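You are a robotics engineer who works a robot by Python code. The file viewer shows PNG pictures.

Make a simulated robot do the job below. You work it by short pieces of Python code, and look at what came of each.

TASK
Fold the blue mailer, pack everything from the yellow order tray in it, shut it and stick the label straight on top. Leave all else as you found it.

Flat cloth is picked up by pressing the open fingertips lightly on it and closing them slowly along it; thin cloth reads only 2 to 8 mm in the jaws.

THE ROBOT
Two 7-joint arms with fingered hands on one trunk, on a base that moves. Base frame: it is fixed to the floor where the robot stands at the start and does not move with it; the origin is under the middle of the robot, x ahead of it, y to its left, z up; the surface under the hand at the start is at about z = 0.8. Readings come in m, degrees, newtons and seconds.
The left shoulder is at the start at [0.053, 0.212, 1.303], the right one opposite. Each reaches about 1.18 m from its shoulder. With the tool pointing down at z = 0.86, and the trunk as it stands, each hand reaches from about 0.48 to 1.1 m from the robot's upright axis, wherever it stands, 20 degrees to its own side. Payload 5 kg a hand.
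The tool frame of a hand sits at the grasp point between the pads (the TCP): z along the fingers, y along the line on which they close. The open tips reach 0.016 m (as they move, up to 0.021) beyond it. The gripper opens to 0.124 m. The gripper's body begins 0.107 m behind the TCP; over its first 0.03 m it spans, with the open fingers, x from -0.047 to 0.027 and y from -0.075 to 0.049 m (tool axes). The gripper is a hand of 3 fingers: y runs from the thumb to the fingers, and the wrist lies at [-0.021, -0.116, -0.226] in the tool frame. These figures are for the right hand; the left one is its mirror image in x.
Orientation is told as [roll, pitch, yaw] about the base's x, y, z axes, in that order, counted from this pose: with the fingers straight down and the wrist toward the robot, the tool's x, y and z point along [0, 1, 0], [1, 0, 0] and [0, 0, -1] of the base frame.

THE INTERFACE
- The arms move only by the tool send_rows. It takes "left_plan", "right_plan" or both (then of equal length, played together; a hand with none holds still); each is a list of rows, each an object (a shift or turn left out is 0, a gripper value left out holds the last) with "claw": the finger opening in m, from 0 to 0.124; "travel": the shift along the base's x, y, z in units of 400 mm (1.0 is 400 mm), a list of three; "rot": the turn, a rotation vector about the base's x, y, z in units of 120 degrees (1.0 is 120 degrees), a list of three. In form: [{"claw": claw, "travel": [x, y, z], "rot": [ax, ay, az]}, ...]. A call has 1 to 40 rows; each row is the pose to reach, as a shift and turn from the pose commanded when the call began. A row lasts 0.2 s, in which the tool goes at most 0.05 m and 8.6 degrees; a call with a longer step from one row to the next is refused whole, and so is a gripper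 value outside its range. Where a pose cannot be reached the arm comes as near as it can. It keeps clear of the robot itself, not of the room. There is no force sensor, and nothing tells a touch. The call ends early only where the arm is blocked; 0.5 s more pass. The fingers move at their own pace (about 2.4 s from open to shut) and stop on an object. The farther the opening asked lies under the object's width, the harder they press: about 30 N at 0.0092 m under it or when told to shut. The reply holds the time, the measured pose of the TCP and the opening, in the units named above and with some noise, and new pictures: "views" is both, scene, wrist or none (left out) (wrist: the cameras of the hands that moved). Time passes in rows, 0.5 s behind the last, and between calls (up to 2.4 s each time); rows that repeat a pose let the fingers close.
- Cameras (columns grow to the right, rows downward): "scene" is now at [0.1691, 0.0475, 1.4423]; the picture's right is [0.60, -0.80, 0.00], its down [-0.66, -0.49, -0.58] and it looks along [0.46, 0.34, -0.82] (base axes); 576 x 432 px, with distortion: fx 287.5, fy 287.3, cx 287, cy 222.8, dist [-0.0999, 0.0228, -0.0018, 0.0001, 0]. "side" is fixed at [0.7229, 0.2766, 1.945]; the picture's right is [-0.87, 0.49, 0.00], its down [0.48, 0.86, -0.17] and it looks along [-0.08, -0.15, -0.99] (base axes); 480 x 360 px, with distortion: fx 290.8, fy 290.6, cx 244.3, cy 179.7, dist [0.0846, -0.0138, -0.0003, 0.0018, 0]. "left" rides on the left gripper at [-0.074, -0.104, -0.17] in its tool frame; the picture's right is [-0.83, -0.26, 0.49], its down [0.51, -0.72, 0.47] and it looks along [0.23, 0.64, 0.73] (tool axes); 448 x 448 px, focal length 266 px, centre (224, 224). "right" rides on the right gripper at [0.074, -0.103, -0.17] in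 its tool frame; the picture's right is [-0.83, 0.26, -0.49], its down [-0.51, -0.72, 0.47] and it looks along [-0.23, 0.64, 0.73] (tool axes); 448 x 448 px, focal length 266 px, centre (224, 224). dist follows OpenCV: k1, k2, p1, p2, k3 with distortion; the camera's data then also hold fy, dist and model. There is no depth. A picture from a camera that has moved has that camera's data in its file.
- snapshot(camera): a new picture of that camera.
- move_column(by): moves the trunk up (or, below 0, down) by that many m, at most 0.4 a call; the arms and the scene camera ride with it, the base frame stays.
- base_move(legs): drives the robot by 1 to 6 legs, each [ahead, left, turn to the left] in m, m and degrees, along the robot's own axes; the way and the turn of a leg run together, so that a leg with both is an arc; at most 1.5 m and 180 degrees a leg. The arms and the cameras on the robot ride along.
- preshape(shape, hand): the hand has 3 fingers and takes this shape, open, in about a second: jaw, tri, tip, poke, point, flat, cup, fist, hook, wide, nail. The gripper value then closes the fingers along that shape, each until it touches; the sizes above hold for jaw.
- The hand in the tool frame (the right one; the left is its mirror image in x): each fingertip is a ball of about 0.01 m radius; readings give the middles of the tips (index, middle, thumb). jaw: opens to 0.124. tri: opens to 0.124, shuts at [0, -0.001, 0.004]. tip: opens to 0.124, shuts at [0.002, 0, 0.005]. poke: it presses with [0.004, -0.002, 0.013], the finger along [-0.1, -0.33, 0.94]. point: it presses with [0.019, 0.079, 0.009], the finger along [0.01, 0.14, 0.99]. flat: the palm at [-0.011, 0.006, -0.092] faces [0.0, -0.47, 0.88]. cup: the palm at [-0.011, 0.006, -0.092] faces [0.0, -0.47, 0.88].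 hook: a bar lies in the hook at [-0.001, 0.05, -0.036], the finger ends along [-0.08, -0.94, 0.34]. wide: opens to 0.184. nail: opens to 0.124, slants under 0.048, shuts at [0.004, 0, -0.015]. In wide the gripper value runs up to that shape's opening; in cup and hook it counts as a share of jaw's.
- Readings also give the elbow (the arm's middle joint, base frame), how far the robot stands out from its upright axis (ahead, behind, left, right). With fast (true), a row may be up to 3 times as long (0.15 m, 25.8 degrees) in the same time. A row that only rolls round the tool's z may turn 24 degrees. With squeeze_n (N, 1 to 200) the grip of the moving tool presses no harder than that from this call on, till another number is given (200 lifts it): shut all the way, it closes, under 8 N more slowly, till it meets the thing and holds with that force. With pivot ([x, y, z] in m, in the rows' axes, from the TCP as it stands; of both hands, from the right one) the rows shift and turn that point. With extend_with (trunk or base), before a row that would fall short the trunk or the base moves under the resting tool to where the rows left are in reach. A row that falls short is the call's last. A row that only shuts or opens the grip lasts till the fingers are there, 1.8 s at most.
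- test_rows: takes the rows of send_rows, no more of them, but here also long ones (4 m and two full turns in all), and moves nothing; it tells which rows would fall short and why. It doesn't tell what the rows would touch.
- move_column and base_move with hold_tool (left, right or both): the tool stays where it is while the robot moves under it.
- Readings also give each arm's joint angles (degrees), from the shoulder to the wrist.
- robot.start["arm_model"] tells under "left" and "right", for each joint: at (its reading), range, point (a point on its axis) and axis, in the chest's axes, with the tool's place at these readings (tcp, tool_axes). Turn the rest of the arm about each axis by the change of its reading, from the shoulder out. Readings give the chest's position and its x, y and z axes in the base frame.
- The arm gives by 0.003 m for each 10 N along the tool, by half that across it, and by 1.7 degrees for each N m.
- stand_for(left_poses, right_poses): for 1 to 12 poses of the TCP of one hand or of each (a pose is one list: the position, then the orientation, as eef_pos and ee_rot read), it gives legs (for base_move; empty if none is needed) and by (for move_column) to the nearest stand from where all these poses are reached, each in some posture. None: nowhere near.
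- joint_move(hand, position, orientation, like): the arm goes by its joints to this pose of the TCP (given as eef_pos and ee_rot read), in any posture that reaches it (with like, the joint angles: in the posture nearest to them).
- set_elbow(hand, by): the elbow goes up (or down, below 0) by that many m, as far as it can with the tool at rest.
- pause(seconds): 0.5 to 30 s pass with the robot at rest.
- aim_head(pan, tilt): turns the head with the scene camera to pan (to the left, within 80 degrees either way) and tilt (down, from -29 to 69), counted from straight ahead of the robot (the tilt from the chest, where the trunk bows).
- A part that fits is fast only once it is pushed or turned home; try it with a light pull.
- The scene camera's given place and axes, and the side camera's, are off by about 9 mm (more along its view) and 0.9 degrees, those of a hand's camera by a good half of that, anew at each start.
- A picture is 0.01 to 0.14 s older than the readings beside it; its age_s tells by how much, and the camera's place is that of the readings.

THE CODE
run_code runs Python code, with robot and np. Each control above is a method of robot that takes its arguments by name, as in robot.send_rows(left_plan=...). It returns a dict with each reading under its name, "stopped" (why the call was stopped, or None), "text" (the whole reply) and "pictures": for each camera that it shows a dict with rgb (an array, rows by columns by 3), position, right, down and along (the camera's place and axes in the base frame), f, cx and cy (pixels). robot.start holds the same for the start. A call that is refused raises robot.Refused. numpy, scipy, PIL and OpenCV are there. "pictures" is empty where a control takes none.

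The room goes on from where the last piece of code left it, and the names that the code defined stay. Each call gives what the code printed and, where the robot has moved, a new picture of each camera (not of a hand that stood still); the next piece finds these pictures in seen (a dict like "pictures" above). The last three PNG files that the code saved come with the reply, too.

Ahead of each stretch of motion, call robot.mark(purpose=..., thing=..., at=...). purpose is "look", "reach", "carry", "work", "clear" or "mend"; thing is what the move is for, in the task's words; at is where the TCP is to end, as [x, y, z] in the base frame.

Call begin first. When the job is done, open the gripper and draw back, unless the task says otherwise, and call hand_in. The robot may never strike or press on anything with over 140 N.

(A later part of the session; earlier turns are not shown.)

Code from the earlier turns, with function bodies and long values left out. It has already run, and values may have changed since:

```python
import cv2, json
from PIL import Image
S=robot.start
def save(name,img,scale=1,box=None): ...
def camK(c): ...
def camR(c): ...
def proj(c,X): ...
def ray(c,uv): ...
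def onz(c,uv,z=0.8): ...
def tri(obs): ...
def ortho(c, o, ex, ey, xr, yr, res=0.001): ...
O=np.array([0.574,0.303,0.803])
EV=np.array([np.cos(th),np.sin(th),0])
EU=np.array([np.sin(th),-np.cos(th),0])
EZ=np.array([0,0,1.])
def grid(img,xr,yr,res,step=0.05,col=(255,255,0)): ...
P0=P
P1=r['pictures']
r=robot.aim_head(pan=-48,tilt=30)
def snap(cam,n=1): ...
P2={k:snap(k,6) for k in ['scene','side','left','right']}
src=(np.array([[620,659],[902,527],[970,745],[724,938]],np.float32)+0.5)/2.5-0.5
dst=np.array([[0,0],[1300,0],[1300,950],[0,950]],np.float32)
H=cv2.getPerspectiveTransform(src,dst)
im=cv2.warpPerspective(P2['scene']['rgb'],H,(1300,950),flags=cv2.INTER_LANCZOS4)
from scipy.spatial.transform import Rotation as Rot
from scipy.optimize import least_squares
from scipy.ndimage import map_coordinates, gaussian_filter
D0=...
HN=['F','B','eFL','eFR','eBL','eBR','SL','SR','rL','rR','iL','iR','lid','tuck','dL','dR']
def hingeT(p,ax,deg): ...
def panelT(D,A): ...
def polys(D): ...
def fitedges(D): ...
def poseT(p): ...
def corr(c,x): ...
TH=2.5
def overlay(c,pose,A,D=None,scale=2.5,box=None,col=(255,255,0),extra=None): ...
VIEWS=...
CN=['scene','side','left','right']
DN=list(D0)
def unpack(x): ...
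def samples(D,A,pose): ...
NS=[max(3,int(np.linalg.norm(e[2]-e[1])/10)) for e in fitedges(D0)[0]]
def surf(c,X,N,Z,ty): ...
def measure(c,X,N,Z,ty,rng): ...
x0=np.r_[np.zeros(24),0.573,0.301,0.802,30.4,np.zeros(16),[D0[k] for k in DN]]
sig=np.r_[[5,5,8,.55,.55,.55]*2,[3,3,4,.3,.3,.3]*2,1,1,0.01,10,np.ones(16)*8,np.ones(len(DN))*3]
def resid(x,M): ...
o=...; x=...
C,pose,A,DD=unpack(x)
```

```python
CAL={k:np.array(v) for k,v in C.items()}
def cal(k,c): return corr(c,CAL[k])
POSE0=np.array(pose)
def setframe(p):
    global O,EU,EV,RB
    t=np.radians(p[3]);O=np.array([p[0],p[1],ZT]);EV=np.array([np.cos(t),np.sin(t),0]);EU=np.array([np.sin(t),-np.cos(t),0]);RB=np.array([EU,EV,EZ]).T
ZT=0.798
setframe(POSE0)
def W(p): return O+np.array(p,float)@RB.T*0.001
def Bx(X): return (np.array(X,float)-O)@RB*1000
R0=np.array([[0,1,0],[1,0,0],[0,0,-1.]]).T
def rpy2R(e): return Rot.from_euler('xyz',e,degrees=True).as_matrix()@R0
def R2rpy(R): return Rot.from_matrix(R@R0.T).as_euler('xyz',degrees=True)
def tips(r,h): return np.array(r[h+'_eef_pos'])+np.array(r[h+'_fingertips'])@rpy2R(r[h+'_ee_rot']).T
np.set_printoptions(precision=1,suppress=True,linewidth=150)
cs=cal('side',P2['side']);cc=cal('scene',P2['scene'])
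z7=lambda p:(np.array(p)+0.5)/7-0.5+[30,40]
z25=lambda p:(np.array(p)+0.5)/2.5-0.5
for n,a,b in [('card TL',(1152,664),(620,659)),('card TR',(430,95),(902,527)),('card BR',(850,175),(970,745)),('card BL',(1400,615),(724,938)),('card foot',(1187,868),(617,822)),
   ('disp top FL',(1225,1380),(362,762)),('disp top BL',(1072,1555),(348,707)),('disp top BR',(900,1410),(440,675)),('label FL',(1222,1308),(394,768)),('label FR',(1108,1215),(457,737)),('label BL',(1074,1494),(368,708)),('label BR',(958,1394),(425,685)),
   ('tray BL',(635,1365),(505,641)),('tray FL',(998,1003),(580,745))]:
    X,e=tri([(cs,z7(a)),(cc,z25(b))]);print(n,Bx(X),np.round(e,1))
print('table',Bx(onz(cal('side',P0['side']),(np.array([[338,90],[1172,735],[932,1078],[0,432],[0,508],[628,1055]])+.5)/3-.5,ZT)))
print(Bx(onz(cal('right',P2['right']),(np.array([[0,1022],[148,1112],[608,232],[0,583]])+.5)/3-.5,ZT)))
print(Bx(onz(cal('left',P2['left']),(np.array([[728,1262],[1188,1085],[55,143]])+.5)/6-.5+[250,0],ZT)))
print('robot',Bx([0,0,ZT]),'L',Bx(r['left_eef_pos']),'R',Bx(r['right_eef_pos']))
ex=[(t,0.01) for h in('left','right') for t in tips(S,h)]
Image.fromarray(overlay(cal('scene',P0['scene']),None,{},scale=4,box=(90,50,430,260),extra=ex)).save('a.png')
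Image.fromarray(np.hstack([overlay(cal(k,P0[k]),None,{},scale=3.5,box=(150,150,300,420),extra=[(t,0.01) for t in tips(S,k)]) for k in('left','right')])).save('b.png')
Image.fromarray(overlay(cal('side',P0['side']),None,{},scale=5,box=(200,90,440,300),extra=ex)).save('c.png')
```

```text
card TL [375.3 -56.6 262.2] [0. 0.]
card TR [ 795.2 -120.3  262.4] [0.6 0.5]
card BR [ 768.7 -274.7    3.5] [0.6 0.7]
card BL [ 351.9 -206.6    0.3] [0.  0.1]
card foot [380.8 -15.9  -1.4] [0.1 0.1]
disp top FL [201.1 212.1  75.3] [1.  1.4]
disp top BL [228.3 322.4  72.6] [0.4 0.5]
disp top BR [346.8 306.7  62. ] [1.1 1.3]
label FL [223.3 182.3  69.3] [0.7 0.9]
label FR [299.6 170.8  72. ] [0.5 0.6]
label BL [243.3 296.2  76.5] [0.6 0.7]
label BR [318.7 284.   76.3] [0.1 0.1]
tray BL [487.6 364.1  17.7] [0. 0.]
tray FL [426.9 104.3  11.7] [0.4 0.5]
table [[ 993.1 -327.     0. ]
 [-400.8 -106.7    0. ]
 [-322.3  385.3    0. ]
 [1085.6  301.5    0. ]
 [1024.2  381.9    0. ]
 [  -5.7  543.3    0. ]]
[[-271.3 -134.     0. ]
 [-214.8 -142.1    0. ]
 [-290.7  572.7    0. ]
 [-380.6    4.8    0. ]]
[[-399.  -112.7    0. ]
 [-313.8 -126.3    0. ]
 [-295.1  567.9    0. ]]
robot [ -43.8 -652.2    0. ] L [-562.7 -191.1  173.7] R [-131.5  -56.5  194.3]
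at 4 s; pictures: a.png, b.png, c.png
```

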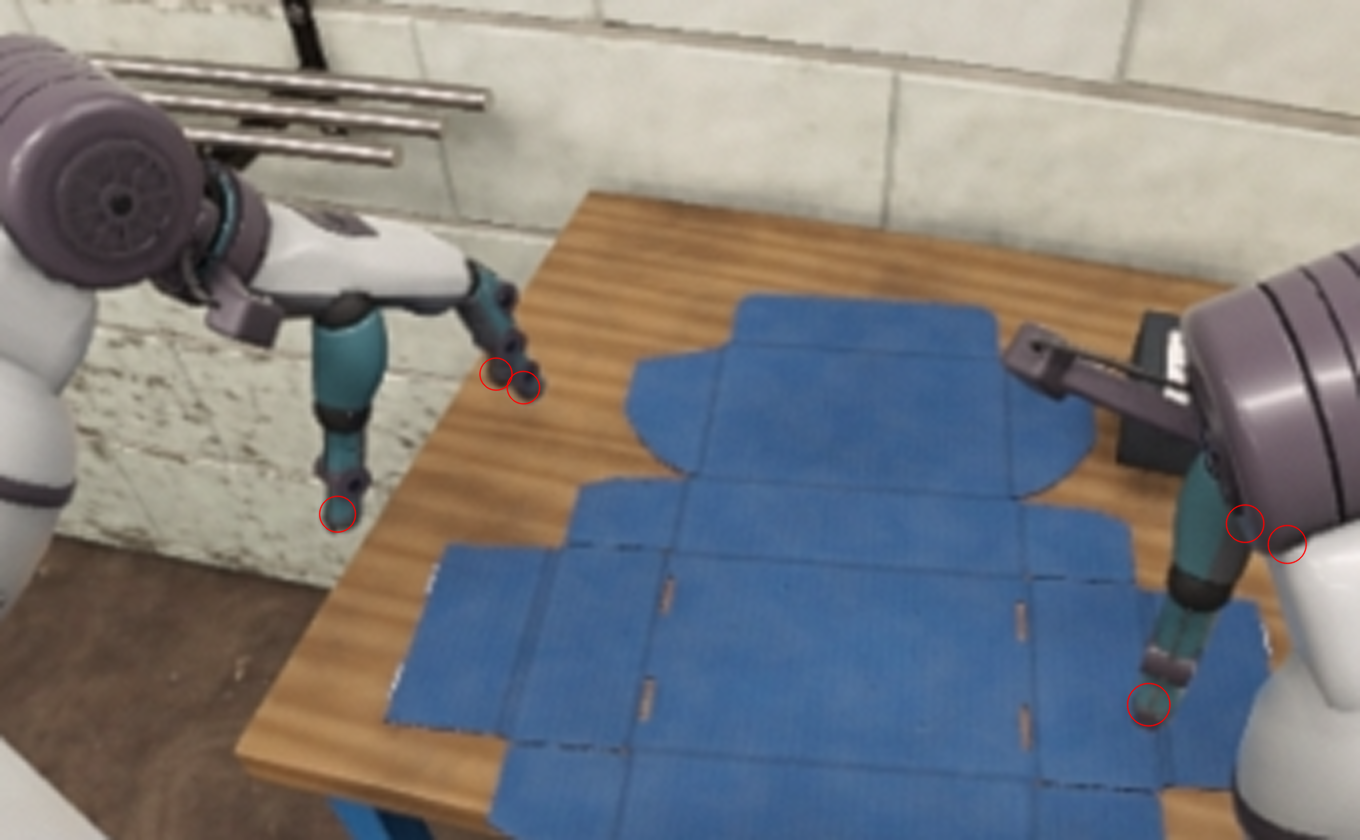

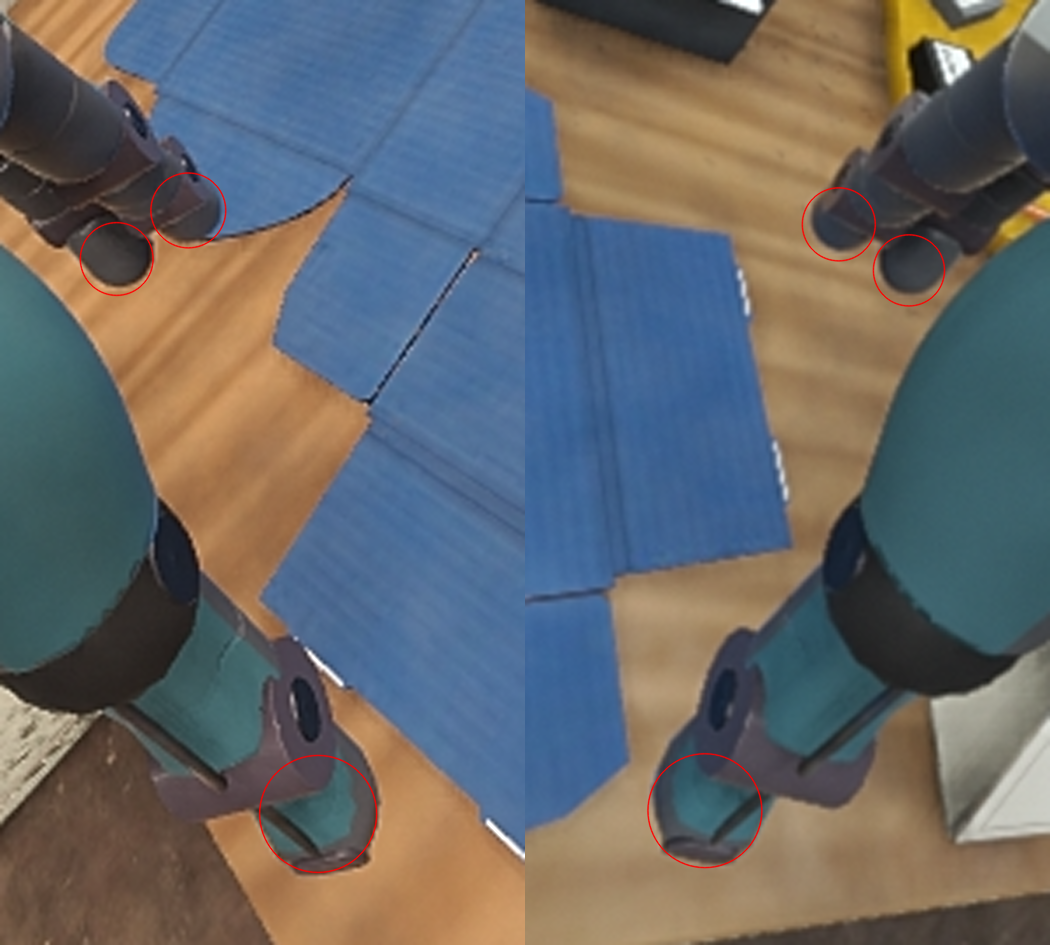

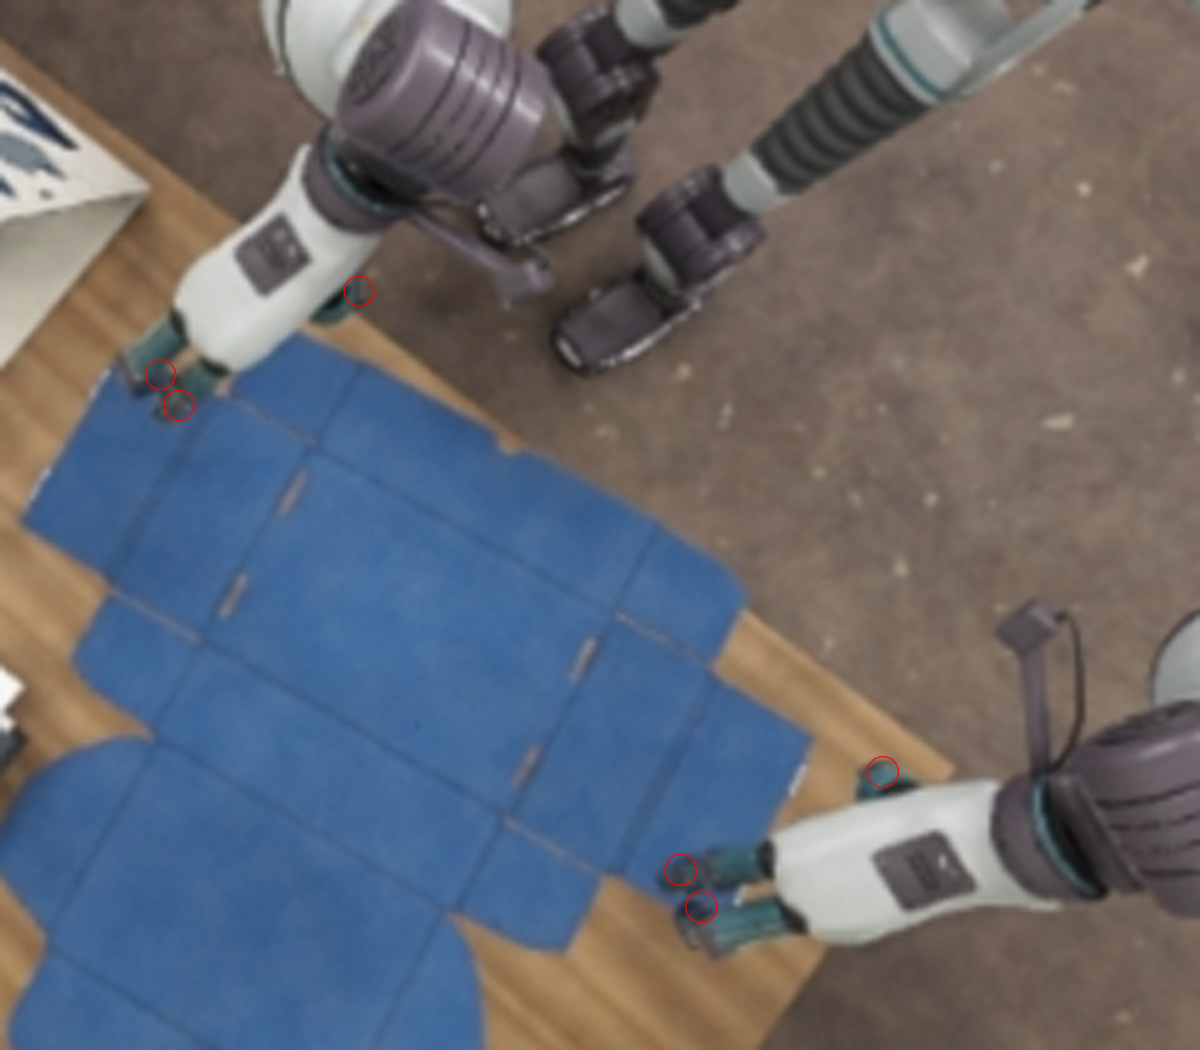

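```python
from scipy.interpolate import PchipInterpolator
from scipy.spatial.transform import Slerp
def read(n=4):
    rs=[robot.snapshot(camera='side') for i in range(n)]
    return rs
q=robot.snapshot(camera='side');print(q.keys())
robot.mark(purpose="reach",thing="blue mailer",at=[0.382,0.593,0.992])
r=robot.base_move(legs=[[0.037,0.226,0]])
robot.mark(purpose="look",thing="blue mailer",at=list(r['right_eef_pos']))
r=robot.aim_head(pan=0,tilt=50)
print(r['text'])
print(Bx(list(r['robot x, y, heading'][:2])+[ZT]),Bx(r['left_eef_pos']),Bx(r['right_eef_pos']),Bx(r['left_elbow']),Bx(r['right_elbow']))
```

```text
dict_keys(['stopped', 'text', 'taken', 'pictures'])
t: 8.4
left_eef_pos: [0.0443, 0.8974, 0.9712]
left_ee_rot: [0.0, 0.0, 30.8]
left_gripper_width: 0.1238
left_shape: jaw
left_fingertips: [[-0.0094, 0.0704, 0.0034], [0.0157, 0.071, 0.0048], [-0.0001, -0.0724, 0.0021]]
left_joint angles: [-0.4, 43.1, 38.1, 130.4, 54.2, -84.9, 5.8]
left_elbow: [-0.4064, 0.6716, 0.9786]
right_eef_pos: [0.3801, 0.597, 0.9906]
right_ee_rot: [0.0, 0.1, 30.8]
right_gripper_width: 0.1237
right_shape: jaw
right_fingertips: [[0.0093, 0.0711, 0.0041], [-0.0154, 0.0717, 0.0052], [0.0, -0.0718, 0.0026]]
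right_joint angles: [54.6, 5.5, -44.9, 121.2, 1.8, -115.1, 45.9]
right_elbow: [0.3266, 0.1895, 0.922]
trunk travel left (down, up): [-0.491, 0.072]
robot x, y, heading: [-0.086, 0.2146, 31.1]
stands out: [0.69, 0.26, 0.645, 0.324]
chest position: [-0.0558, 0.2335, 1.31]
chest axes: [[0.8019, 0.4805, -0.355], [-0.514, 0.8578, 0.0], [0.3045, 0.1825, 0.9349]]
head pan, tilt: [0.0, 50.1]
[-272.1 -615.8    0. ] [-791.1 -153.5  173.2] [-360.9  -19.5  192.6] [-828.7 -656.2  180.6] [ -38.7 -274.6  124. ]
at 8 s; pictures: scene, right, left, side
```

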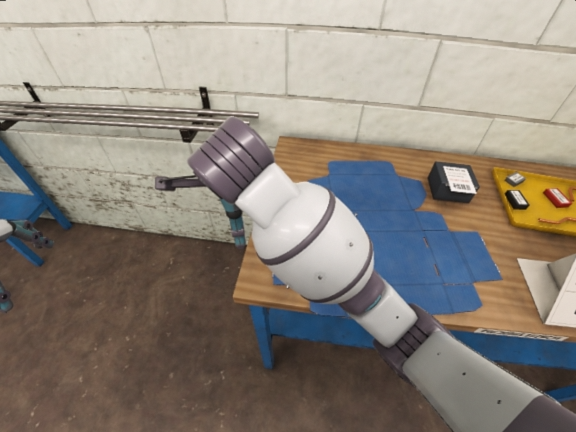

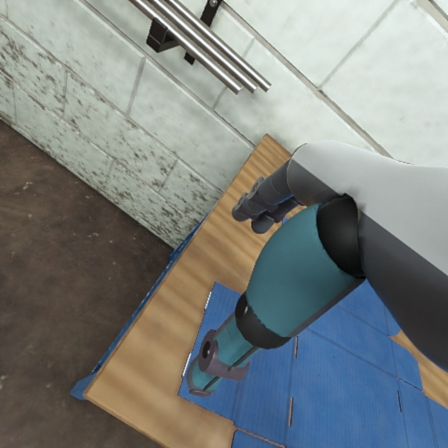

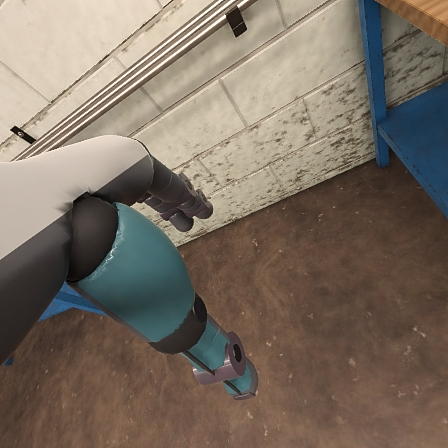

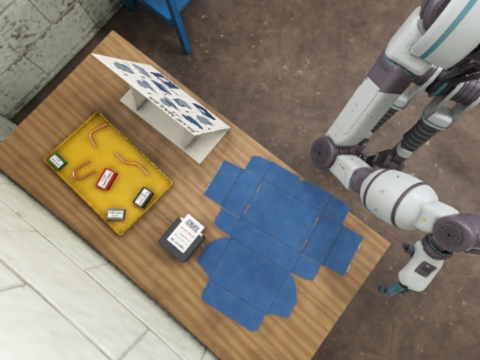

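```python
AM=S['arm_model'];LAST=r
def fk(h,q,rd=None):
    rd=rd or LAST;m=AM[h];T=np.eye(4);pts=[];axs=[]
    Cc=np.eye(4);Cc[:3,:3]=np.array(rd['chest axes']).T;Cc[:3,3]=rd['chest position']
    for i in range(7):
        p=np.array(m['point'][i]);a=np.array(m['axis'][i]);a=a/np.linalg.norm(a)
        M=Cc@T;pts.append(M[:3,:3]@p+M[:3,3]);axs.append(M[:3,:3]@a)
        T=T@hingeT(p,a,q[i]-m['at'][i])
    M=Cc@T
    return M[:3,:3]@np.array(m['tcp'])+M[:3,3],M[:3,:3]@np.array(m['tool_axes']).T,np.array(pts),np.array(axs)
def ik(h,p,R,q,rd=None,it=25):
    q=np.array(q,float);rg=np.array(AM[h]['range'])
    for _ in range(it):
        P_,R_,pts,ax=fk(h,q,rd)
        e=np.r_[p-P_,0.3*Rot.from_matrix(R@R_.T).as_rotvec()]
        if np.linalg.norm(e)<3e-4:break
        J=np.r_[np.cross(ax,P_-pts).T,0.3*ax.T]
        for _2 in range(3):
            dq=np.degrees(J.T@np.linalg.solve(J@J.T+1e-4*np.eye(6),e))
            bad=((q<=rg[:,0]+1e-6)&(dq<0))|((q>=rg[:,1]-1e-6)&(dq>0))
            if not bad.any():break
            J[:,bad]=0
        q=np.clip(q+dq*min(1,10/np.abs(dq).max()),rg[:,0],rg[:,1])
    return q,np.linalg.norm(e),pts
for h in('left','right'):
    p_,R_,pts,_=fk(h,r[h+'_joint angles']);print(h,Bx(p_),Bx(r[h+'_eef_pos']),Bx(pts[[1,3,5]]))
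# orientation in the work frame: yaw about w, pitch (fingers swing toward tool +y), lean about tool y, then spin about tool z
RD=np.array([[-1,0,0],[0,1,0],[0,0,-1.]]).T
def ori(yaw=0,pitch=0,lean=0,spin=0):
    return RB@(Rot.from_euler('z',yaw,degrees=True)*Rot.from_euler('y',lean,degrees=True)*Rot.from_euler('x',pitch,degrees=True)).as_matrix()@RD@Rot.from_euler('z',spin,degrees=True).as_matrix()
def oriyz(y,z):
    z=np.array(z,float);z/=np.linalg.norm(z);y=np.array(y,float);y=y-z*(y@z);y/=np.linalg.norm(y)
    return RB@np.array([np.cross(y,z),y,z]).T
def WP(p,R,claw=None,off=(0,0,0)):
    # tool point 'off' (mm, tool axes) is put at p (mm, work frame)
    return (W(p)-R@np.array(off,float)*0.001,R,claw)
CMD={}
def sync(h,rd=None):
    rd=rd or LAST;CMD[h]=(np.array(rd[h+'_eef_pos']),rpy2R(rd[h+'_ee_rot']),CMD[h][2] if h in CMD else 0.124)
sync('left');sync('right')
def path(h,wps,step=0.035,astep=7.5,smooth=True,start=None,n=None):
    # wps: (p,R,claw[,step]) ; gives a list of (p,R,claw)
    cur=start or CMD[h];Ps=[cur[0]];Rs=[cur[1]];Cs=[cur[2]];ts=[0.]
    for w in wps:
        st=w[3] if len(w)>3 else step
        d=max(np.linalg.norm(w[0]-Ps[-1])/st,np.degrees(Rot.from_matrix(w[1]@Rs[-1].T).magnitude())/astep,1e-3 if w[2] in(None,Cs[-1]) else abs(w[2]-Cs[-1])/0.0105)
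        Ps.append(w[0]);Rs.append(w[1]);Cs.append(Cs[-1] if w[2] is None else w[2]);ts.append(ts[-1]+d)
    ts=np.array(ts);N=n or int(np.ceil(ts[-1]-1e-6))
    while True:
        t=np.minimum(np.arange(1,N+1)/N*ts[-1],ts[-1])
        Pp=PchipInterpolator(ts,np.array(Ps))(t) if smooth and len(ts)>2 else np.array([np.interp(t,ts,np.array(Ps)[:,i]) for i in range(3)]).T
        if np.linalg.norm(np.diff(np.r_[[cur[0]],Pp],axis=0),axis=1).max()<0.049:break
        N+=1
    Rr=Slerp(ts,Rot.from_matrix(np.array(Rs)))(t).as_matrix();Cl=np.interp(t,ts,Cs)
    return list(zip(Pp,Rr,Cl))
def torows(h,pl,start=None):
    p0,Rc,c0=start or CMD[h];rows=[];last=c0
    for i,(p,R,c) in enumerate(pl):
        row={'travel':((p-p0)/0.4).tolist(),'rot':(np.degrees(Rot.from_matrix(R@Rc.T).as_rotvec())/120).tolist()}
        if abs(c-last)>=0.0032 or (abs(c-last)>1e-5 and i==len(pl)-1 and abs(pl[-1][2]-c0)>0.003):
            rest=abs(pl[-1][2]-c)
            if 1e-5<rest<0.0032: c=pl[-1][2]
            row['claw']=float(np.clip(c,0,0.184));last=c
        rows.append(row)
    return rows
def sim(h,pl,every=3):
    q=np.array(LAST[h+'_joint angles'])
    for i,(p,R,c) in enumerate(pl):
        q,e,pts=ik(h,p,R,q)
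        if i%every==0 or i==len(pl)-1: print(h[0],i,'tcp',Bx(p).round(),'wr',Bx(pts[5]).round(),'el',Bx(pts[3]).round(),'q',q.round(),'ERR %.3f'%e if e>0.002 else '')
def test(L=None,R=None):
    kw={}
    n=max(len(L or []),len(R or []));idx=np.unique(np.linspace(0,n-1,min(n,40)).round().astype(int))
    for h,pl in(('left',L),('right',R)):
        if pl:
            pl=pl+[pl[-1]]*(n-len(pl));kw[h+'_plan']=torows(h,[pl[i] for i in idx])
    t=robot.test_rows(**kw);print(t['text']);return t
def show(rd=None):
    rd=rd or LAST
    print('t',rd['t'],'stopped',rd['stopped'],'chest',np.round(Bx(rd['chest position'])))
    for h in('left','right'):
        p=np.array(rd[h+'_eef_pos']);R=rpy2R(rd[h+'_ee_rot'])
        print(h[0],'tcp',Bx(p),'err',Bx(p)-Bx(CMD[h][0]),'%.1fdeg'%np.degrees(Rot.from_matrix(R@CMD[h][1].T).magnitude()),'grip',rd[h+'_gripper_width'],'tips',Bx(tips(rd,h)).round(1).tolist(),'el',Bx(rd[h+'_elbow']).round(),'q',np.round(rd[h+'_joint angles']))
LOG=[]
def go(L=None,R=None,views=None,quiet=False,**kw):
    global LAST
    n=max(len(L or []),len(R or []))
    pls={h:pl+[pl[-1]]*(n-len(pl)) for h,pl in(('left',L),('right',R)) if pl}
    k=int(np.ceil(n/40));cuts=np.linspace(0,n,k+1).round().astype(int)
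    for a,b in zip(cuts[:-1],cuts[1:]):
        args={h+'_plan':torows(h,pl[a:b]) for h,pl in pls.items()}
        if views and b==n: args['views']=views
        rd=robot.send_rows(**args,**kw);LAST=rd;LOG.append(rd)
        for h,pl in pls.items(): CMD[h]=pl[b-1]
        if rd['stopped']:
            print('STOPPED',rd['text']);show(rd)
            for h in pls: sync(h)
            raise RuntimeError('stopped: %s'%rd['stopped'])
    if not quiet: show(rd)
    return rd
def mark(purpose,thing,pl): robot.mark(purpose=purpose,thing=thing,at=[float(v) for v in pl[-1][0]])
Rh=ori(yaw=90)
plR=path('right',[WP((30,10,70),Rh,0.06),WP((60,15,19),Rh,0.06)+(0.018,)])
sim('right',plR);t=test(R=plR)
Rl=ori(yaw=-15,pitch=60)
plL=path('left',[WP((-420,-250,30),Rl,None,(0,-72,2))])
sim('left',plL);t=test(L=plL)
```

```text
left [-791.7 -154.   172.8] [-791.1 -153.5  173.2] [[-484.5 -561.7  504.9]
 [-827.5 -656.4  183.1]
 [-812.9 -269.4  398.5]]
right [-359.5  -20.   193.5] [-360.9  -19.5  192.6] [[ -61.1 -561.4  504.9]
 [ -40.7 -274.   121.3]
 [-338.2 -135.6  419. ]]
r 0 tcp [-314.  -17.  186.] wr [-278. -128.  412.] el [  11. -288.  117.] q [  53.   12.  -41.  124.    9. -110.   40.] 
r 3 tcp [-187.   -8.  163.] wr [-113.  -99.  389.] el [ 151. -346.  132.] q [ 47.  28. -27. 127.  34. -94.  18.] 
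r 6 tcp [-86.  -1. 134.] wr [ 16. -59. 360.] el [ 239. -392.  171.] q [ 42.  40. -20. 119.  59. -82. -11.] 
r 9 tcp [-12.   5. 101.] wr [105. -11. 326.] el [ 273. -401.  200.] q [ 43.  46. -19. 108.  78. -82. -42.] 
r 12 tcp [35. 11. 64.] wr [151.  32. 290.] el [ 275. -386.  211.] q [ 46.  46. -22.  97.  86. -89. -66.] 
r 15 tcp [60. 15. 19.] wr [176.  36. 245.] el [ 273. -394.  204.] q [ 44.  46. -22.  92.  85. -87. -72.] 
every row is in reach
right fingertips at the last pose, as now bent (base frame): [[0.582, 0.309, 0.815], [0.603, 0.322, 0.814], [0.663, 0.191, 0.816]]
l 0 tcp [-759. -159.  167.] wr [-786. -293.  381.] el [-798. -678.  161.] q [ -2.  38.  38. 135.  52. -81.   5.] 
l 3 tcp [-664. -175.  147.] wr [-707. -357.  318.] el [-689. -751.  114.] q [ -9.  23.  34. 144.  45. -64.  -3.] 
l 6 tcp [-569. -190.  127.] wr [-641. -403.  229.] el [-538. -815.  101.] q [-15.   4.  27. 144.  53. -44. -29.] ERR 0.016
l 9 tcp [-474. -206.  107.] wr [-550. -443.  162.] el [-519. -884.  152.] q [-26.   3.  10. 142.  71. -18. -60.] 
l 11 tcp [-411. -217.   93.] wr [-497. -456.  106.] el [-739. -818.  189.] q [-23.  33. -17. 136.  66.  24. -56.] 
left hand would fall short: row 5, 6, 7, 8, 9, 10, 11, 12 (row 5: joint 4 at its end (1 is at the shoulder); short by 0.034 m and 5.0 degrees; another posture of the arm reaches the last pose; with extend_with the robot looks for a place from which the rows are in reach)
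left fingertips at the last pose, as now bent (base frame): [[0.225, 0.541, 0.951], [0.218, 0.565, 0.951], [0.152, 0.529, 0.828]]
at 8 s; pictures: scene, side
```

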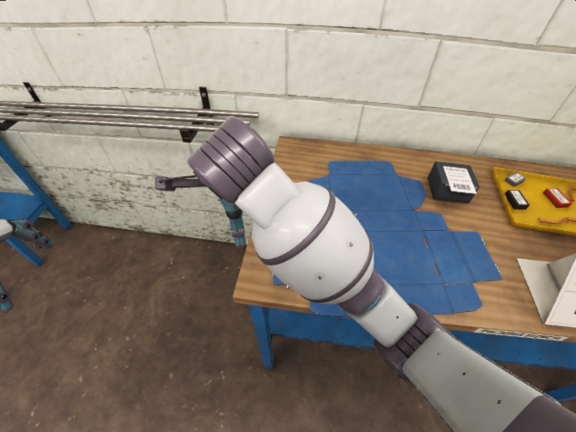

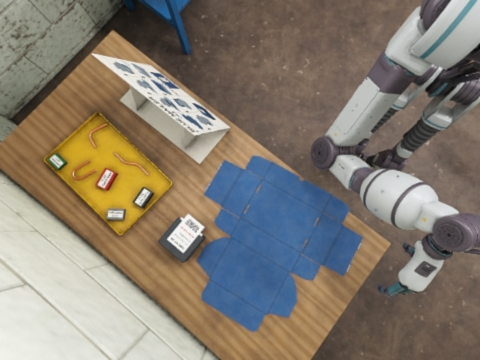

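```python
plR=path('right',[WP((35,12,60),Rh,0.06),WP((60,15,24),Rh,0.06)+(0.02,),WP((60,15,16),Rh,0.06)+(0.005,)])
mark('reach','blue mailer',plR)
r=go(R=plR)
print(r['right_fingertips'])
```

```text
t 12.1 stopped None chest [-274. -581.  514.]
l tcp [-792.1 -153.6  173.8] err [-1.  -0.1  0.6] 0.1deg grip 0.1238 tips [[-782.6, -83.2, 170.4], [-807.7, -82.6, 169.0], [-792.1, -226.0, 171.7]] el [-828. -658.  181.] q [ -0.  43.  38. 130.  54. -85.   6.]
r tcp [61.2 14.3 21.9] err [ 1.2 -0.7  5.9] 0.2deg grip 0.0602 tips [[21.5, 5.5, 16.4], [21.2, 29.4, 17.7], [102.1, 14.9, 19.3]] el [ 272. -395.  201.] q [ 44.  46. -21.  92.  85. -88. -72.]
[[0.0087, 0.0397, 0.0055], [-0.0152, 0.0399, 0.0043], [-0.0006, -0.0409, 0.0026]]
at 12 s; pictures: scene, right, side
```

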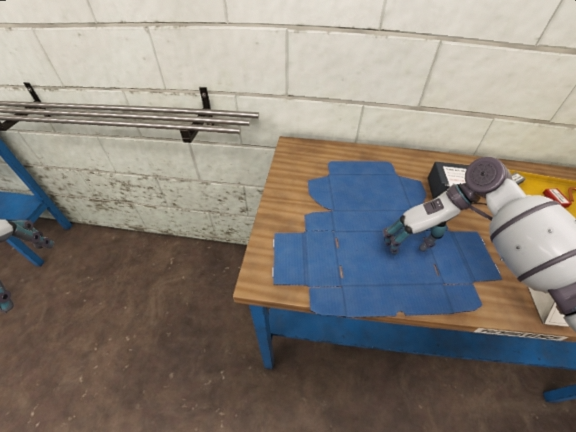

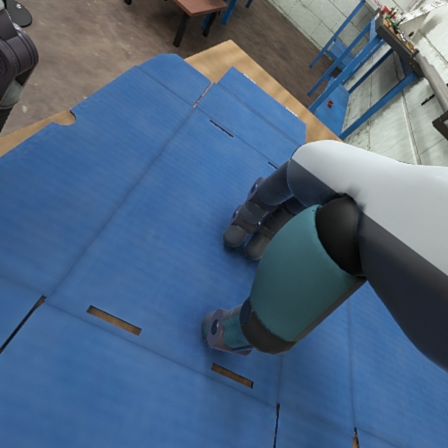

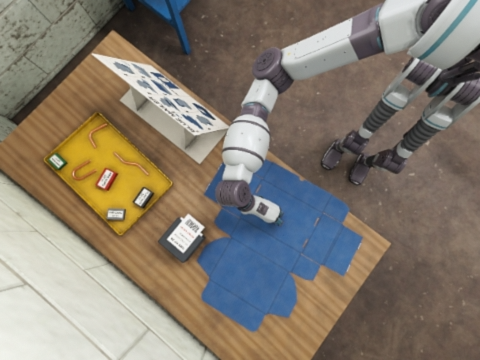

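```python
P3={k:snap(k,3) for k in ['scene','right']}
VIEWS+= [('scene',P3['scene']),('right',P3['right'])]
x0[26]=0.8013;sig[26]=0.0012
for rng in [5,3,3]:
    C,pose,A,D=unpack(x);sm=samples(D,A,pose)
    M=[measure(corr(c,C[k]),*sm,rng) for k,c in VIEWS]
    o=least_squares(resid,x,args=(M,),x_scale=sig,max_nfev=15);x=o.x
    print(rng,[len(m) for m in M],np.sqrt(np.mean(o.fun**2)))
C,pose,A,DD=unpack(x)
with np.printoptions(precision=4): print(C,pose)
print({k:round(float(v),1) for k,v in A.items()});print({k:round(float(v),1) for k,v in DD.items()})
CAL={k:np.array(v) for k,v in C.items()}
def ex(rd=None,hs=('left','right')):
    rd=rd or LAST
    return [(t,0.01) for h in hs for t in tips(rd,h)]
Image.fromarray(overlay(cal('right',P3['right']),pose,A,scale=3,extra=ex())).save('a.png')
Image.fromarray(overlay(cal('scene',P3['scene']),pose,A,scale=4,box=(230,130,576,340),extra=ex())).save('b.png')
```

```text
5 [320, 132, 147, 328, 339, 244, 45, 173, 200, 309, 57] 0.36244410504210817
3 [320, 133, 151, 328, 338, 244, 45, 173, 201, 309, 67] 0.3620564226504768
3 [320, 134, 151, 329, 339, 244, 45, 173, 201, 309, 66] 0.36087043112548806
{'scene': array([ 4.1105,  9.539 ,  6.062 , -0.5312, -0.4046, -0.3558]), 'side': array([-1.976 ,  7.3047, 14.8706, -0.209 ,  0.2061,  0.1957]), 'left': array([ 8.7794, -0.6733,  1.7588,  0.5025,  0.1654, -0.0706]), 'right': array([-2.0471,  2.5243, -3.0286, -0.4199, -0.1769,  0.0587])} [ 0.5787  0.296   0.8008 30.9402]
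{'F': 0.9, 'B': -0.1, 'eFL': -0.5, 'eFR': -1.3, 'eBL': 0.6, 'eBR': -0.4, 'SL': 0.8, 'SR': 0.3, 'rL': -0.2, 'rR': -0.5, 'iL': -0.3, 'iR': -0.4, 'lid': 0.1, 'tuck': -0.1, 'dL': 1.3, 'dR': -0.3}
{'a': 133.4, 'b': 86.6, 'h': 80.7, 'aw': 129.9, 'ue': 212.1, 'hs': 80.8, 'rs': 6.3, 'hi': 79.3, 'bi0': 83.4, 'bi1': 80.3, 'al': 122.1, 'ld': 169.7, 'at': 117.2, 'ht': 75.1, 'df': 71.6, 'e0': 1.6, 'e1': 6.3, 'd0': 6.1, 'd1': 32.6, 'd2': 88.0, 'su': 127.0, 'sv0': 29.0, 'sv1': 65.0}
at 12 s; pictures: a.png, b.png
```

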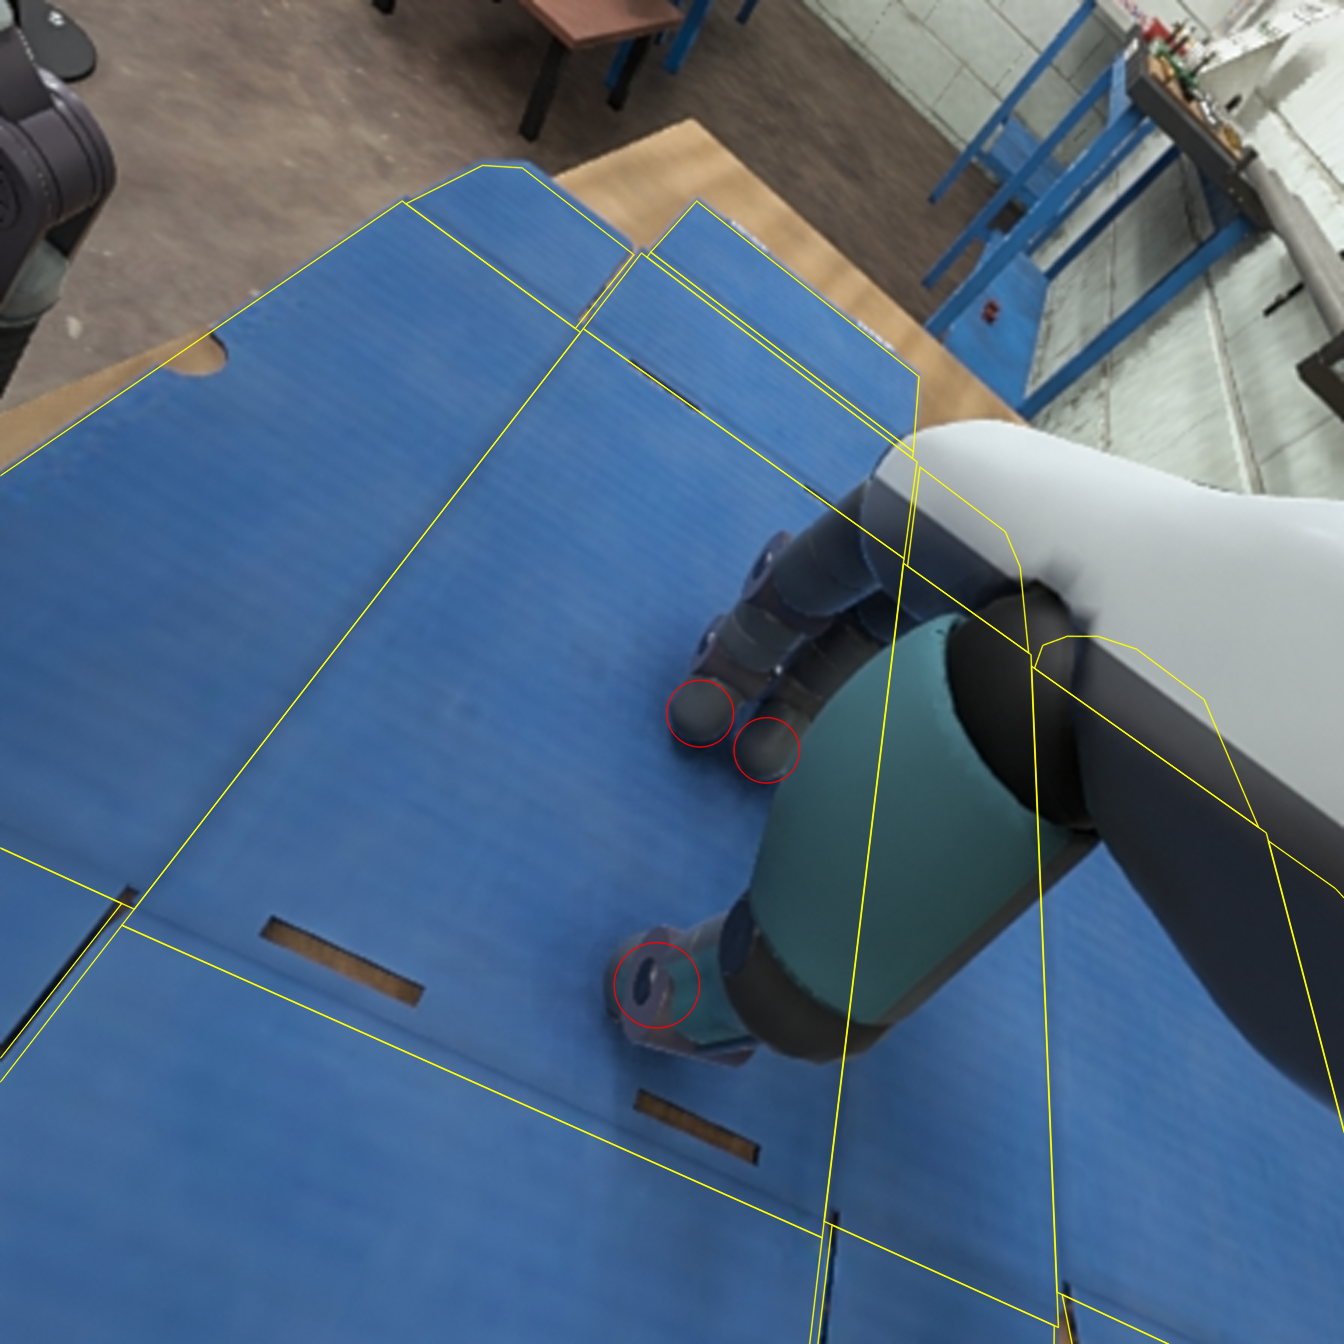

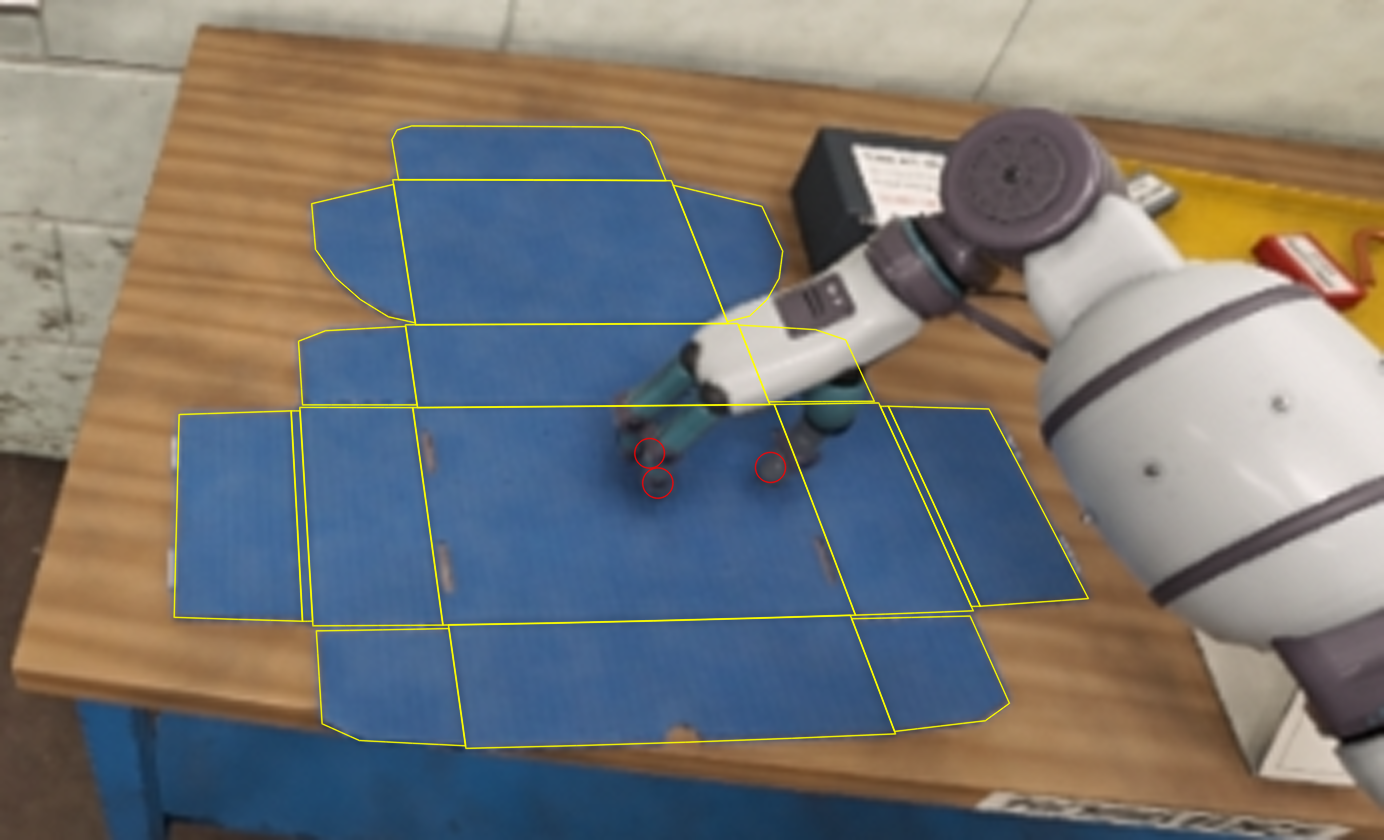

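```python
def measure(c,X,N,Z,ty,rng):
    Y=surf(c,X,N,Z,ty);uv=proj(c,Y);Tn=np.cross(Z,N)
    t2=proj(c,Y+Tn*0.001)-uv;t2/=np.linalg.norm(t2,axis=1,keepdims=True)+1e-9;n2=np.c_[t2[:,1],-t2[:,0]]
    dn=proj(c,Y+N*0.001)-uv;sg=np.einsum('ij,ij->i',dn,n2);n2*=np.sign(sg)[:,None];ppm=np.abs(sg)
    im=c['rgb'].astype(float);wood=(im[...,0]-im[...,2])/(im[...,0]+im[...,2]+20);lum=np.log(im.mean(2)+5)
    Hh,Ww=lum.shape;out=[]
    for i in range(len(X)):
        if not(5<uv[i,0]<Ww-5 and 5<uv[i,1]<Hh-5):continue
        hw=max(2,ppm[i]*{'o':2.5,'c':2.5,'s':4.5}[ty[i]]);m=int(round(hw*4))
        R=max(rng*ppm[i],1.2)+m/4;s=np.arange(-R,R+.01,0.25);tt=np.arange(-2,2.1,1)*max(1,ppm[i])
        G=uv[i]+s[:,None,None]*n2[i]+tt[None,:,None]*t2[i]
        w=map_coordinates(wood,[G[...,1],G[...,0]],order=3,prefilter=False,mode='nearest').mean(1)
        if ty[i]=='o':
            g=np.gradient(w);k=np.argmax(g[m:-m])+m
            if not(w[k-m]<-0.15 and w[min(k+m,len(w)-1)]>0.08):continue
        elif ty[i]=='s':
            g=gaussian_filter(w,m/3);k=np.argmax(g[m:-m])+m
            if not(w[k]-max(w[0],w[-1])>0.15 and w[0]<-0.15 and w[-1]<-0.1):continue
        else:
            l=map_coordinates(lum,[G[...,1],G[...,0]],order=3,prefilter=False,mode='nearest').mean(1)
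            l=gaussian_filter(l,m/6)
            g=np.zeros(len(l));g[m:-m]=(l[:-2*m]+l[2*m:])/2-l[m:-m];k=np.argmax(g)
            if g[k]<0.025 or w.max()>-0.2:continue
        if k<=m or k>=len(s)-m-1:continue
        dd=0.5*(g[k-1]-g[k+1])/(g[k-1]-2*g[k]+g[k+1]-1e-12)
        out.append((i,*(uv[i]+(s[k]+0.25*dd)*n2[i]),*n2[i]))
    return np.array(out)
zz=lambda p,s,o=(0,0):(np.array(p)+0.5)/s-0.5+o
ANCH=[('right',P3['right'],tips(r,'right')[0],zz((701,713),3)),('right',P3['right'],tips(r,'right')[1],zz((768,750),3)),
      ('left',P0['left'],tips(S,'left')[1],zz((116,252),3.5,(150,150))),('right',P0['right'],tips(S,'right')[1],zz((912-525,259),3.5,(150,150))),
      ('left',P0['left'],tips(S,'left')[0],zz((188,208),3.5,(150,150))),('right',P0['right'],tips(S,'right')[0],zz((843-525,217),3.5,(150,150)))]
NV=len(VIEWS);nx=len(x0)
def resid2(y,M):
    x=y[:nx];V=y[nx:].reshape(NV,6)
    C,pose,A,D=unpack(x);X,N,Z,ty=samples(D,A,pose);r_=[]
    for (k,c),m,v in zip(VIEWS,M,V):
        if len(m)==0: continue
        cc=corr(c,C[k]+v*(k!='side'));i=m[:,0].astype(int);uv=proj(cc,surf(cc,X[i],N[i],Z[i],ty[i]))
        e=np.einsum('ij,ij->i',uv-m[:,1:3],m[:,3:5])/0.8
        r_.append(np.sign(e)*np.sqrt(np.log1p(e*e)))
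    for k,c,X_,uv in ANCH: r_.append((proj(corr(c,C[k]),X_)[0]-uv)/1.0)
    return np.r_[np.concatenate(r_),(x-x0)/sig,(V/[.7,.7,.7,.08,.08,.08]).ravel()]
sig[28:44]=0.5
y=np.r_[x,np.zeros(NV*6)]
for rng in [7,5,3]:
    C,pose,A,D=unpack(y[:nx]);sm=samples(D,A,pose);V=y[nx:].reshape(NV,6)
    M=[measure(corr(c,C[k]+v*(k!='side')),*sm,rng) for (k,c),v in zip(VIEWS,V)]
    o=least_squares(resid2,y,args=(M,),x_scale=np.r_[sig,np.tile([.7,.7,.7,.08,.08,.08],NV)],max_nfev=12);y=o.x
    print(rng,[len(m) for m in M],np.sqrt(np.mean(o.fun**2)))
C,pose,A,DD=unpack(y[:nx])
with np.printoptions(precision=4): print(C,pose)
with np.printoptions(precision=2): print(y[nx:].reshape(NV,6))
print({k:round(float(v),1) for k,v in DD.items()})
CAL={k:np.array(v) for k,v in C.items()}
Image.fromarray(overlay(cal('right',P3['right']),pose,A,scale=2.5,extra=ex())).save('a.png')
```

```text
7 [320, 128, 147, 332, 338, 244, 44, 173, 199, 311, 119] 0.2660707659125184
5 [319, 131, 148, 329, 338, 244, 45, 173, 200, 311, 116] 0.25550168404798057
3 [319, 133, 151, 330, 337, 244, 45, 173, 201, 310, 117] 0.25471767122714983
{'scene': array([ 2.5486,  8.1124,  4.55  , -0.4412, -0.4059, -0.3074]), 'side': array([-0.1716,  5.334 , 15.689 , -0.1108,  0.1993,  0.1688]), 'left': array([ 7.2153,  0.6626,  0.8608,  0.4862,  0.0761, -0.0014]), 'right': array([-3.27  ,  2.7248, -4.3419, -0.3953, -0.2228,  0.0823])} [ 0.5772  0.2969  0.802  30.9168]
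[[-0.04  0.14 -0.07  0.01 -0.01 -0.01]
 [-0.2   0.02  0.2  -0.02  0.04 -0.01]
 [ 0.32 -0.12 -0.04 -0.02 -0.03  0.03]
 [ 0.    0.    0.   -0.    0.   -0.  ]
 [-0.   -0.   -0.    0.   -0.    0.  ]
 [ 0.44 -0.08 -0.08 -0.02 -0.01 -0.02]
 [-0.07  0.14  0.11  0.05  0.01  0.02]
 [-0.   -0.1  -0.5  -0.04  0.03  0.02]
 [-0.22 -0.41  0.64 -0.04 -0.03  0.02]
 [-0.03  0.12 -0.05  0.02 -0.01 -0.01]
 [ 0.2   0.35 -0.35  0.03 -0.03 -0.03]]
{'a': 133.3, 'b': 86.4, 'h': 80.7, 'aw': 129.8, 'ue': 211.7, 'hs': 80.7, 'rs': 6.2, 'hi': 79.2, 'bi0': 83.3, 'bi1': 80.2, 'al': 122.0, 'ld': 169.4, 'at': 116.9, 'ht': 75.0, 'df': 71.3, 'e0': 1.6, 'e1': 6.2, 'd0': 6.2, 'd1': 31.9, 'd2': 88.0, 'su': 126.6, 'sv0': 29.0, 'sv1': 65.0}
at 12 s; pictures: a.png
```

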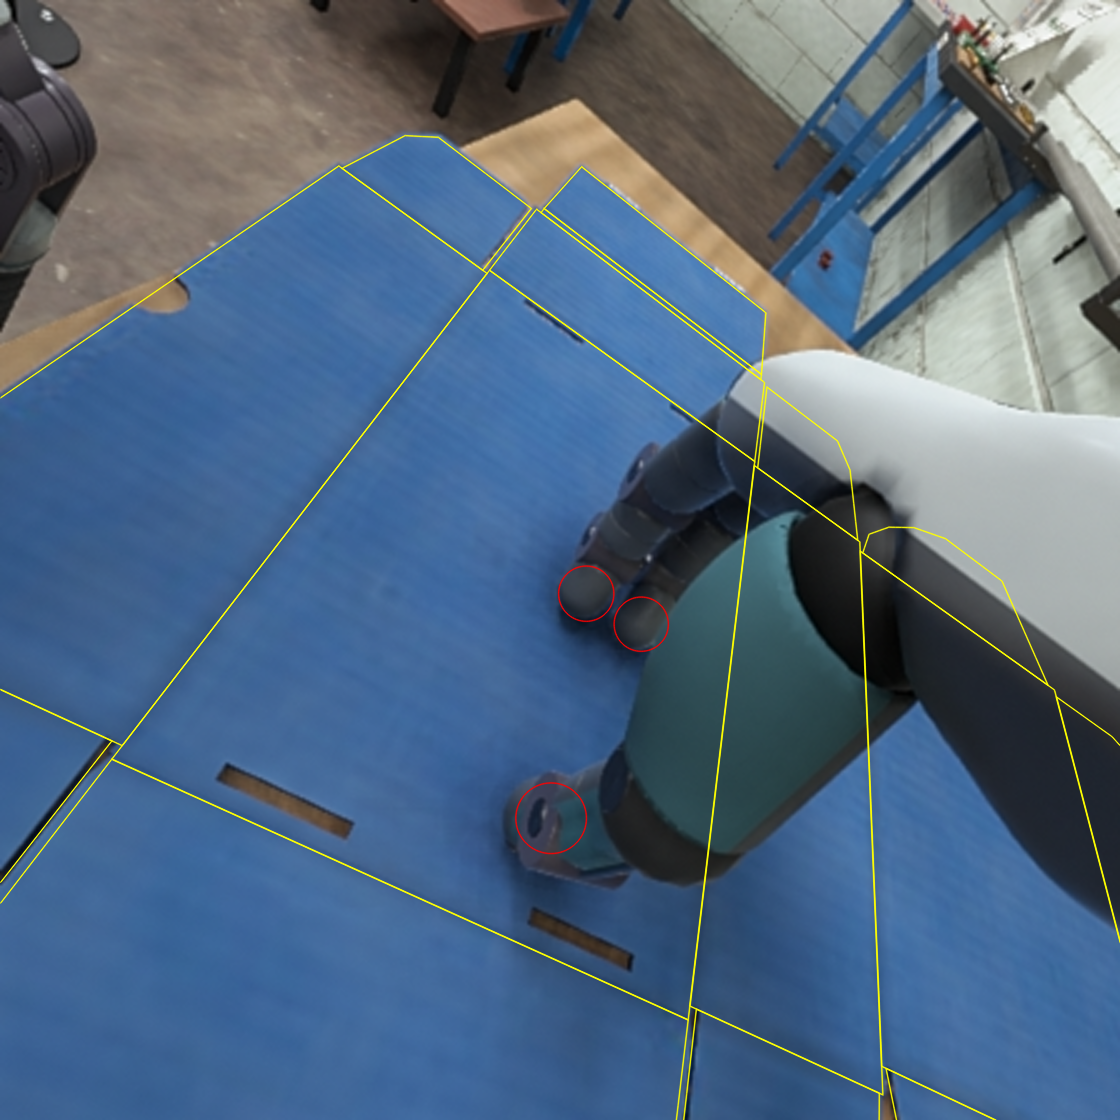

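```python
ZT=0.8005;POSE0=np.array(pose);setframe(POSE0)
TB=(0,-72,2)
print(Bx(CMD['right'][0]))
p0=Bx(CMD['right'][0])
Rh=CMD['right'][1]
plR=path('right',[WP(p0+[-8,0,2.5],Rh)+(0.008,),WP(p0+[-30,0,2.5],Rh)+(0.016,),WP(p0+[-212,0,2.5],Rh)+(0.022,),WP(p0+[-235,0,2.5],Rh)+(0.012,)])
Rl=ori(yaw=-40,pitch=60)
plL=path('left',[WP((-620,-200,70),ori(yaw=-25,pitch=28),None,TB),WP((-440,-215,-25),ori(yaw=-38,pitch=52),None,TB),WP((-350,-200,-45),Rl,None,TB)],step=0.04)
print(len(plR),len(plL));sim('right',plR);sim('left',plL);t=test(L=plL,R=plR)
```

```text
[62.3 19.4 13.5]
13 13
r 0 tcp [55. 19. 16.] wr [171.  41. 242.] el [ 268. -389.  198.] q [ 44.  45. -21.  92.  84. -87. -72.] 
r 3 tcp [ 3. 19. 16.] wr [118.  41. 242.] el [ 249. -379.  185.] q [ 45.  42. -24.  94.  82. -86. -67.] 
r 6 tcp [-68.  19.  16.] wr [ 48.  41. 242.] el [ 219. -361.  168.] q [ 46.  38. -27.  97.  78. -85. -61.] 
r 9 tcp [-133.   19.   16.] wr [-17.  41. 242.] el [ 186. -343.  154.] q [ 48.  33. -30.  99.  74. -85. -56.] 
r 12 tcp [-173.   19.   16.] wr [-57.  41. 242.] el [ 164. -331.  146.] q [ 49.  30. -32.  99.  71. -84. -53.] 
l 0 tcp [-752. -144.  160.] wr [-788. -277.  374.] el [-802. -666.  161.] q [ -1.  39.  36. 133.  54. -79.   2.] 
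l 3 tcp [-644. -140.  124.] wr [-727. -310.  294.] el [-724. -718.  121.] q [ -6.  28.  30. 137.  57. -61. -15.] 
l 6 tcp [-541. -153.   83.] wr [-668. -339.  201.] el [-666. -774.  117.] q [-13.  21.  20. 135.  69. -42. -40.] 
l 9 tcp [-438. -178.   40.] wr [-601. -364.  101.] el [-614. -807.  115.] q [-16.  15.   8. 129.  96. -34. -79.] 
l 12 tcp [-328. -174.   18.] wr [-507. -354.   31.] el [-509. -794.   87.] q [ -13.    3.    1.  121.  107.  -41. -102.] 
every row is in reach
left fingertips at the last pose, as now bent (base frame): [[0.296, 0.474, 0.879], [0.301, 0.499, 0.878], [0.225, 0.494, 0.756]]
right fingertips at the last pose, as now bent (base frame): [[0.478, 0.484, 0.813], [0.498, 0.496, 0.814], [0.526, 0.419, 0.815]]
at 12 s; pictures: scene, side
```

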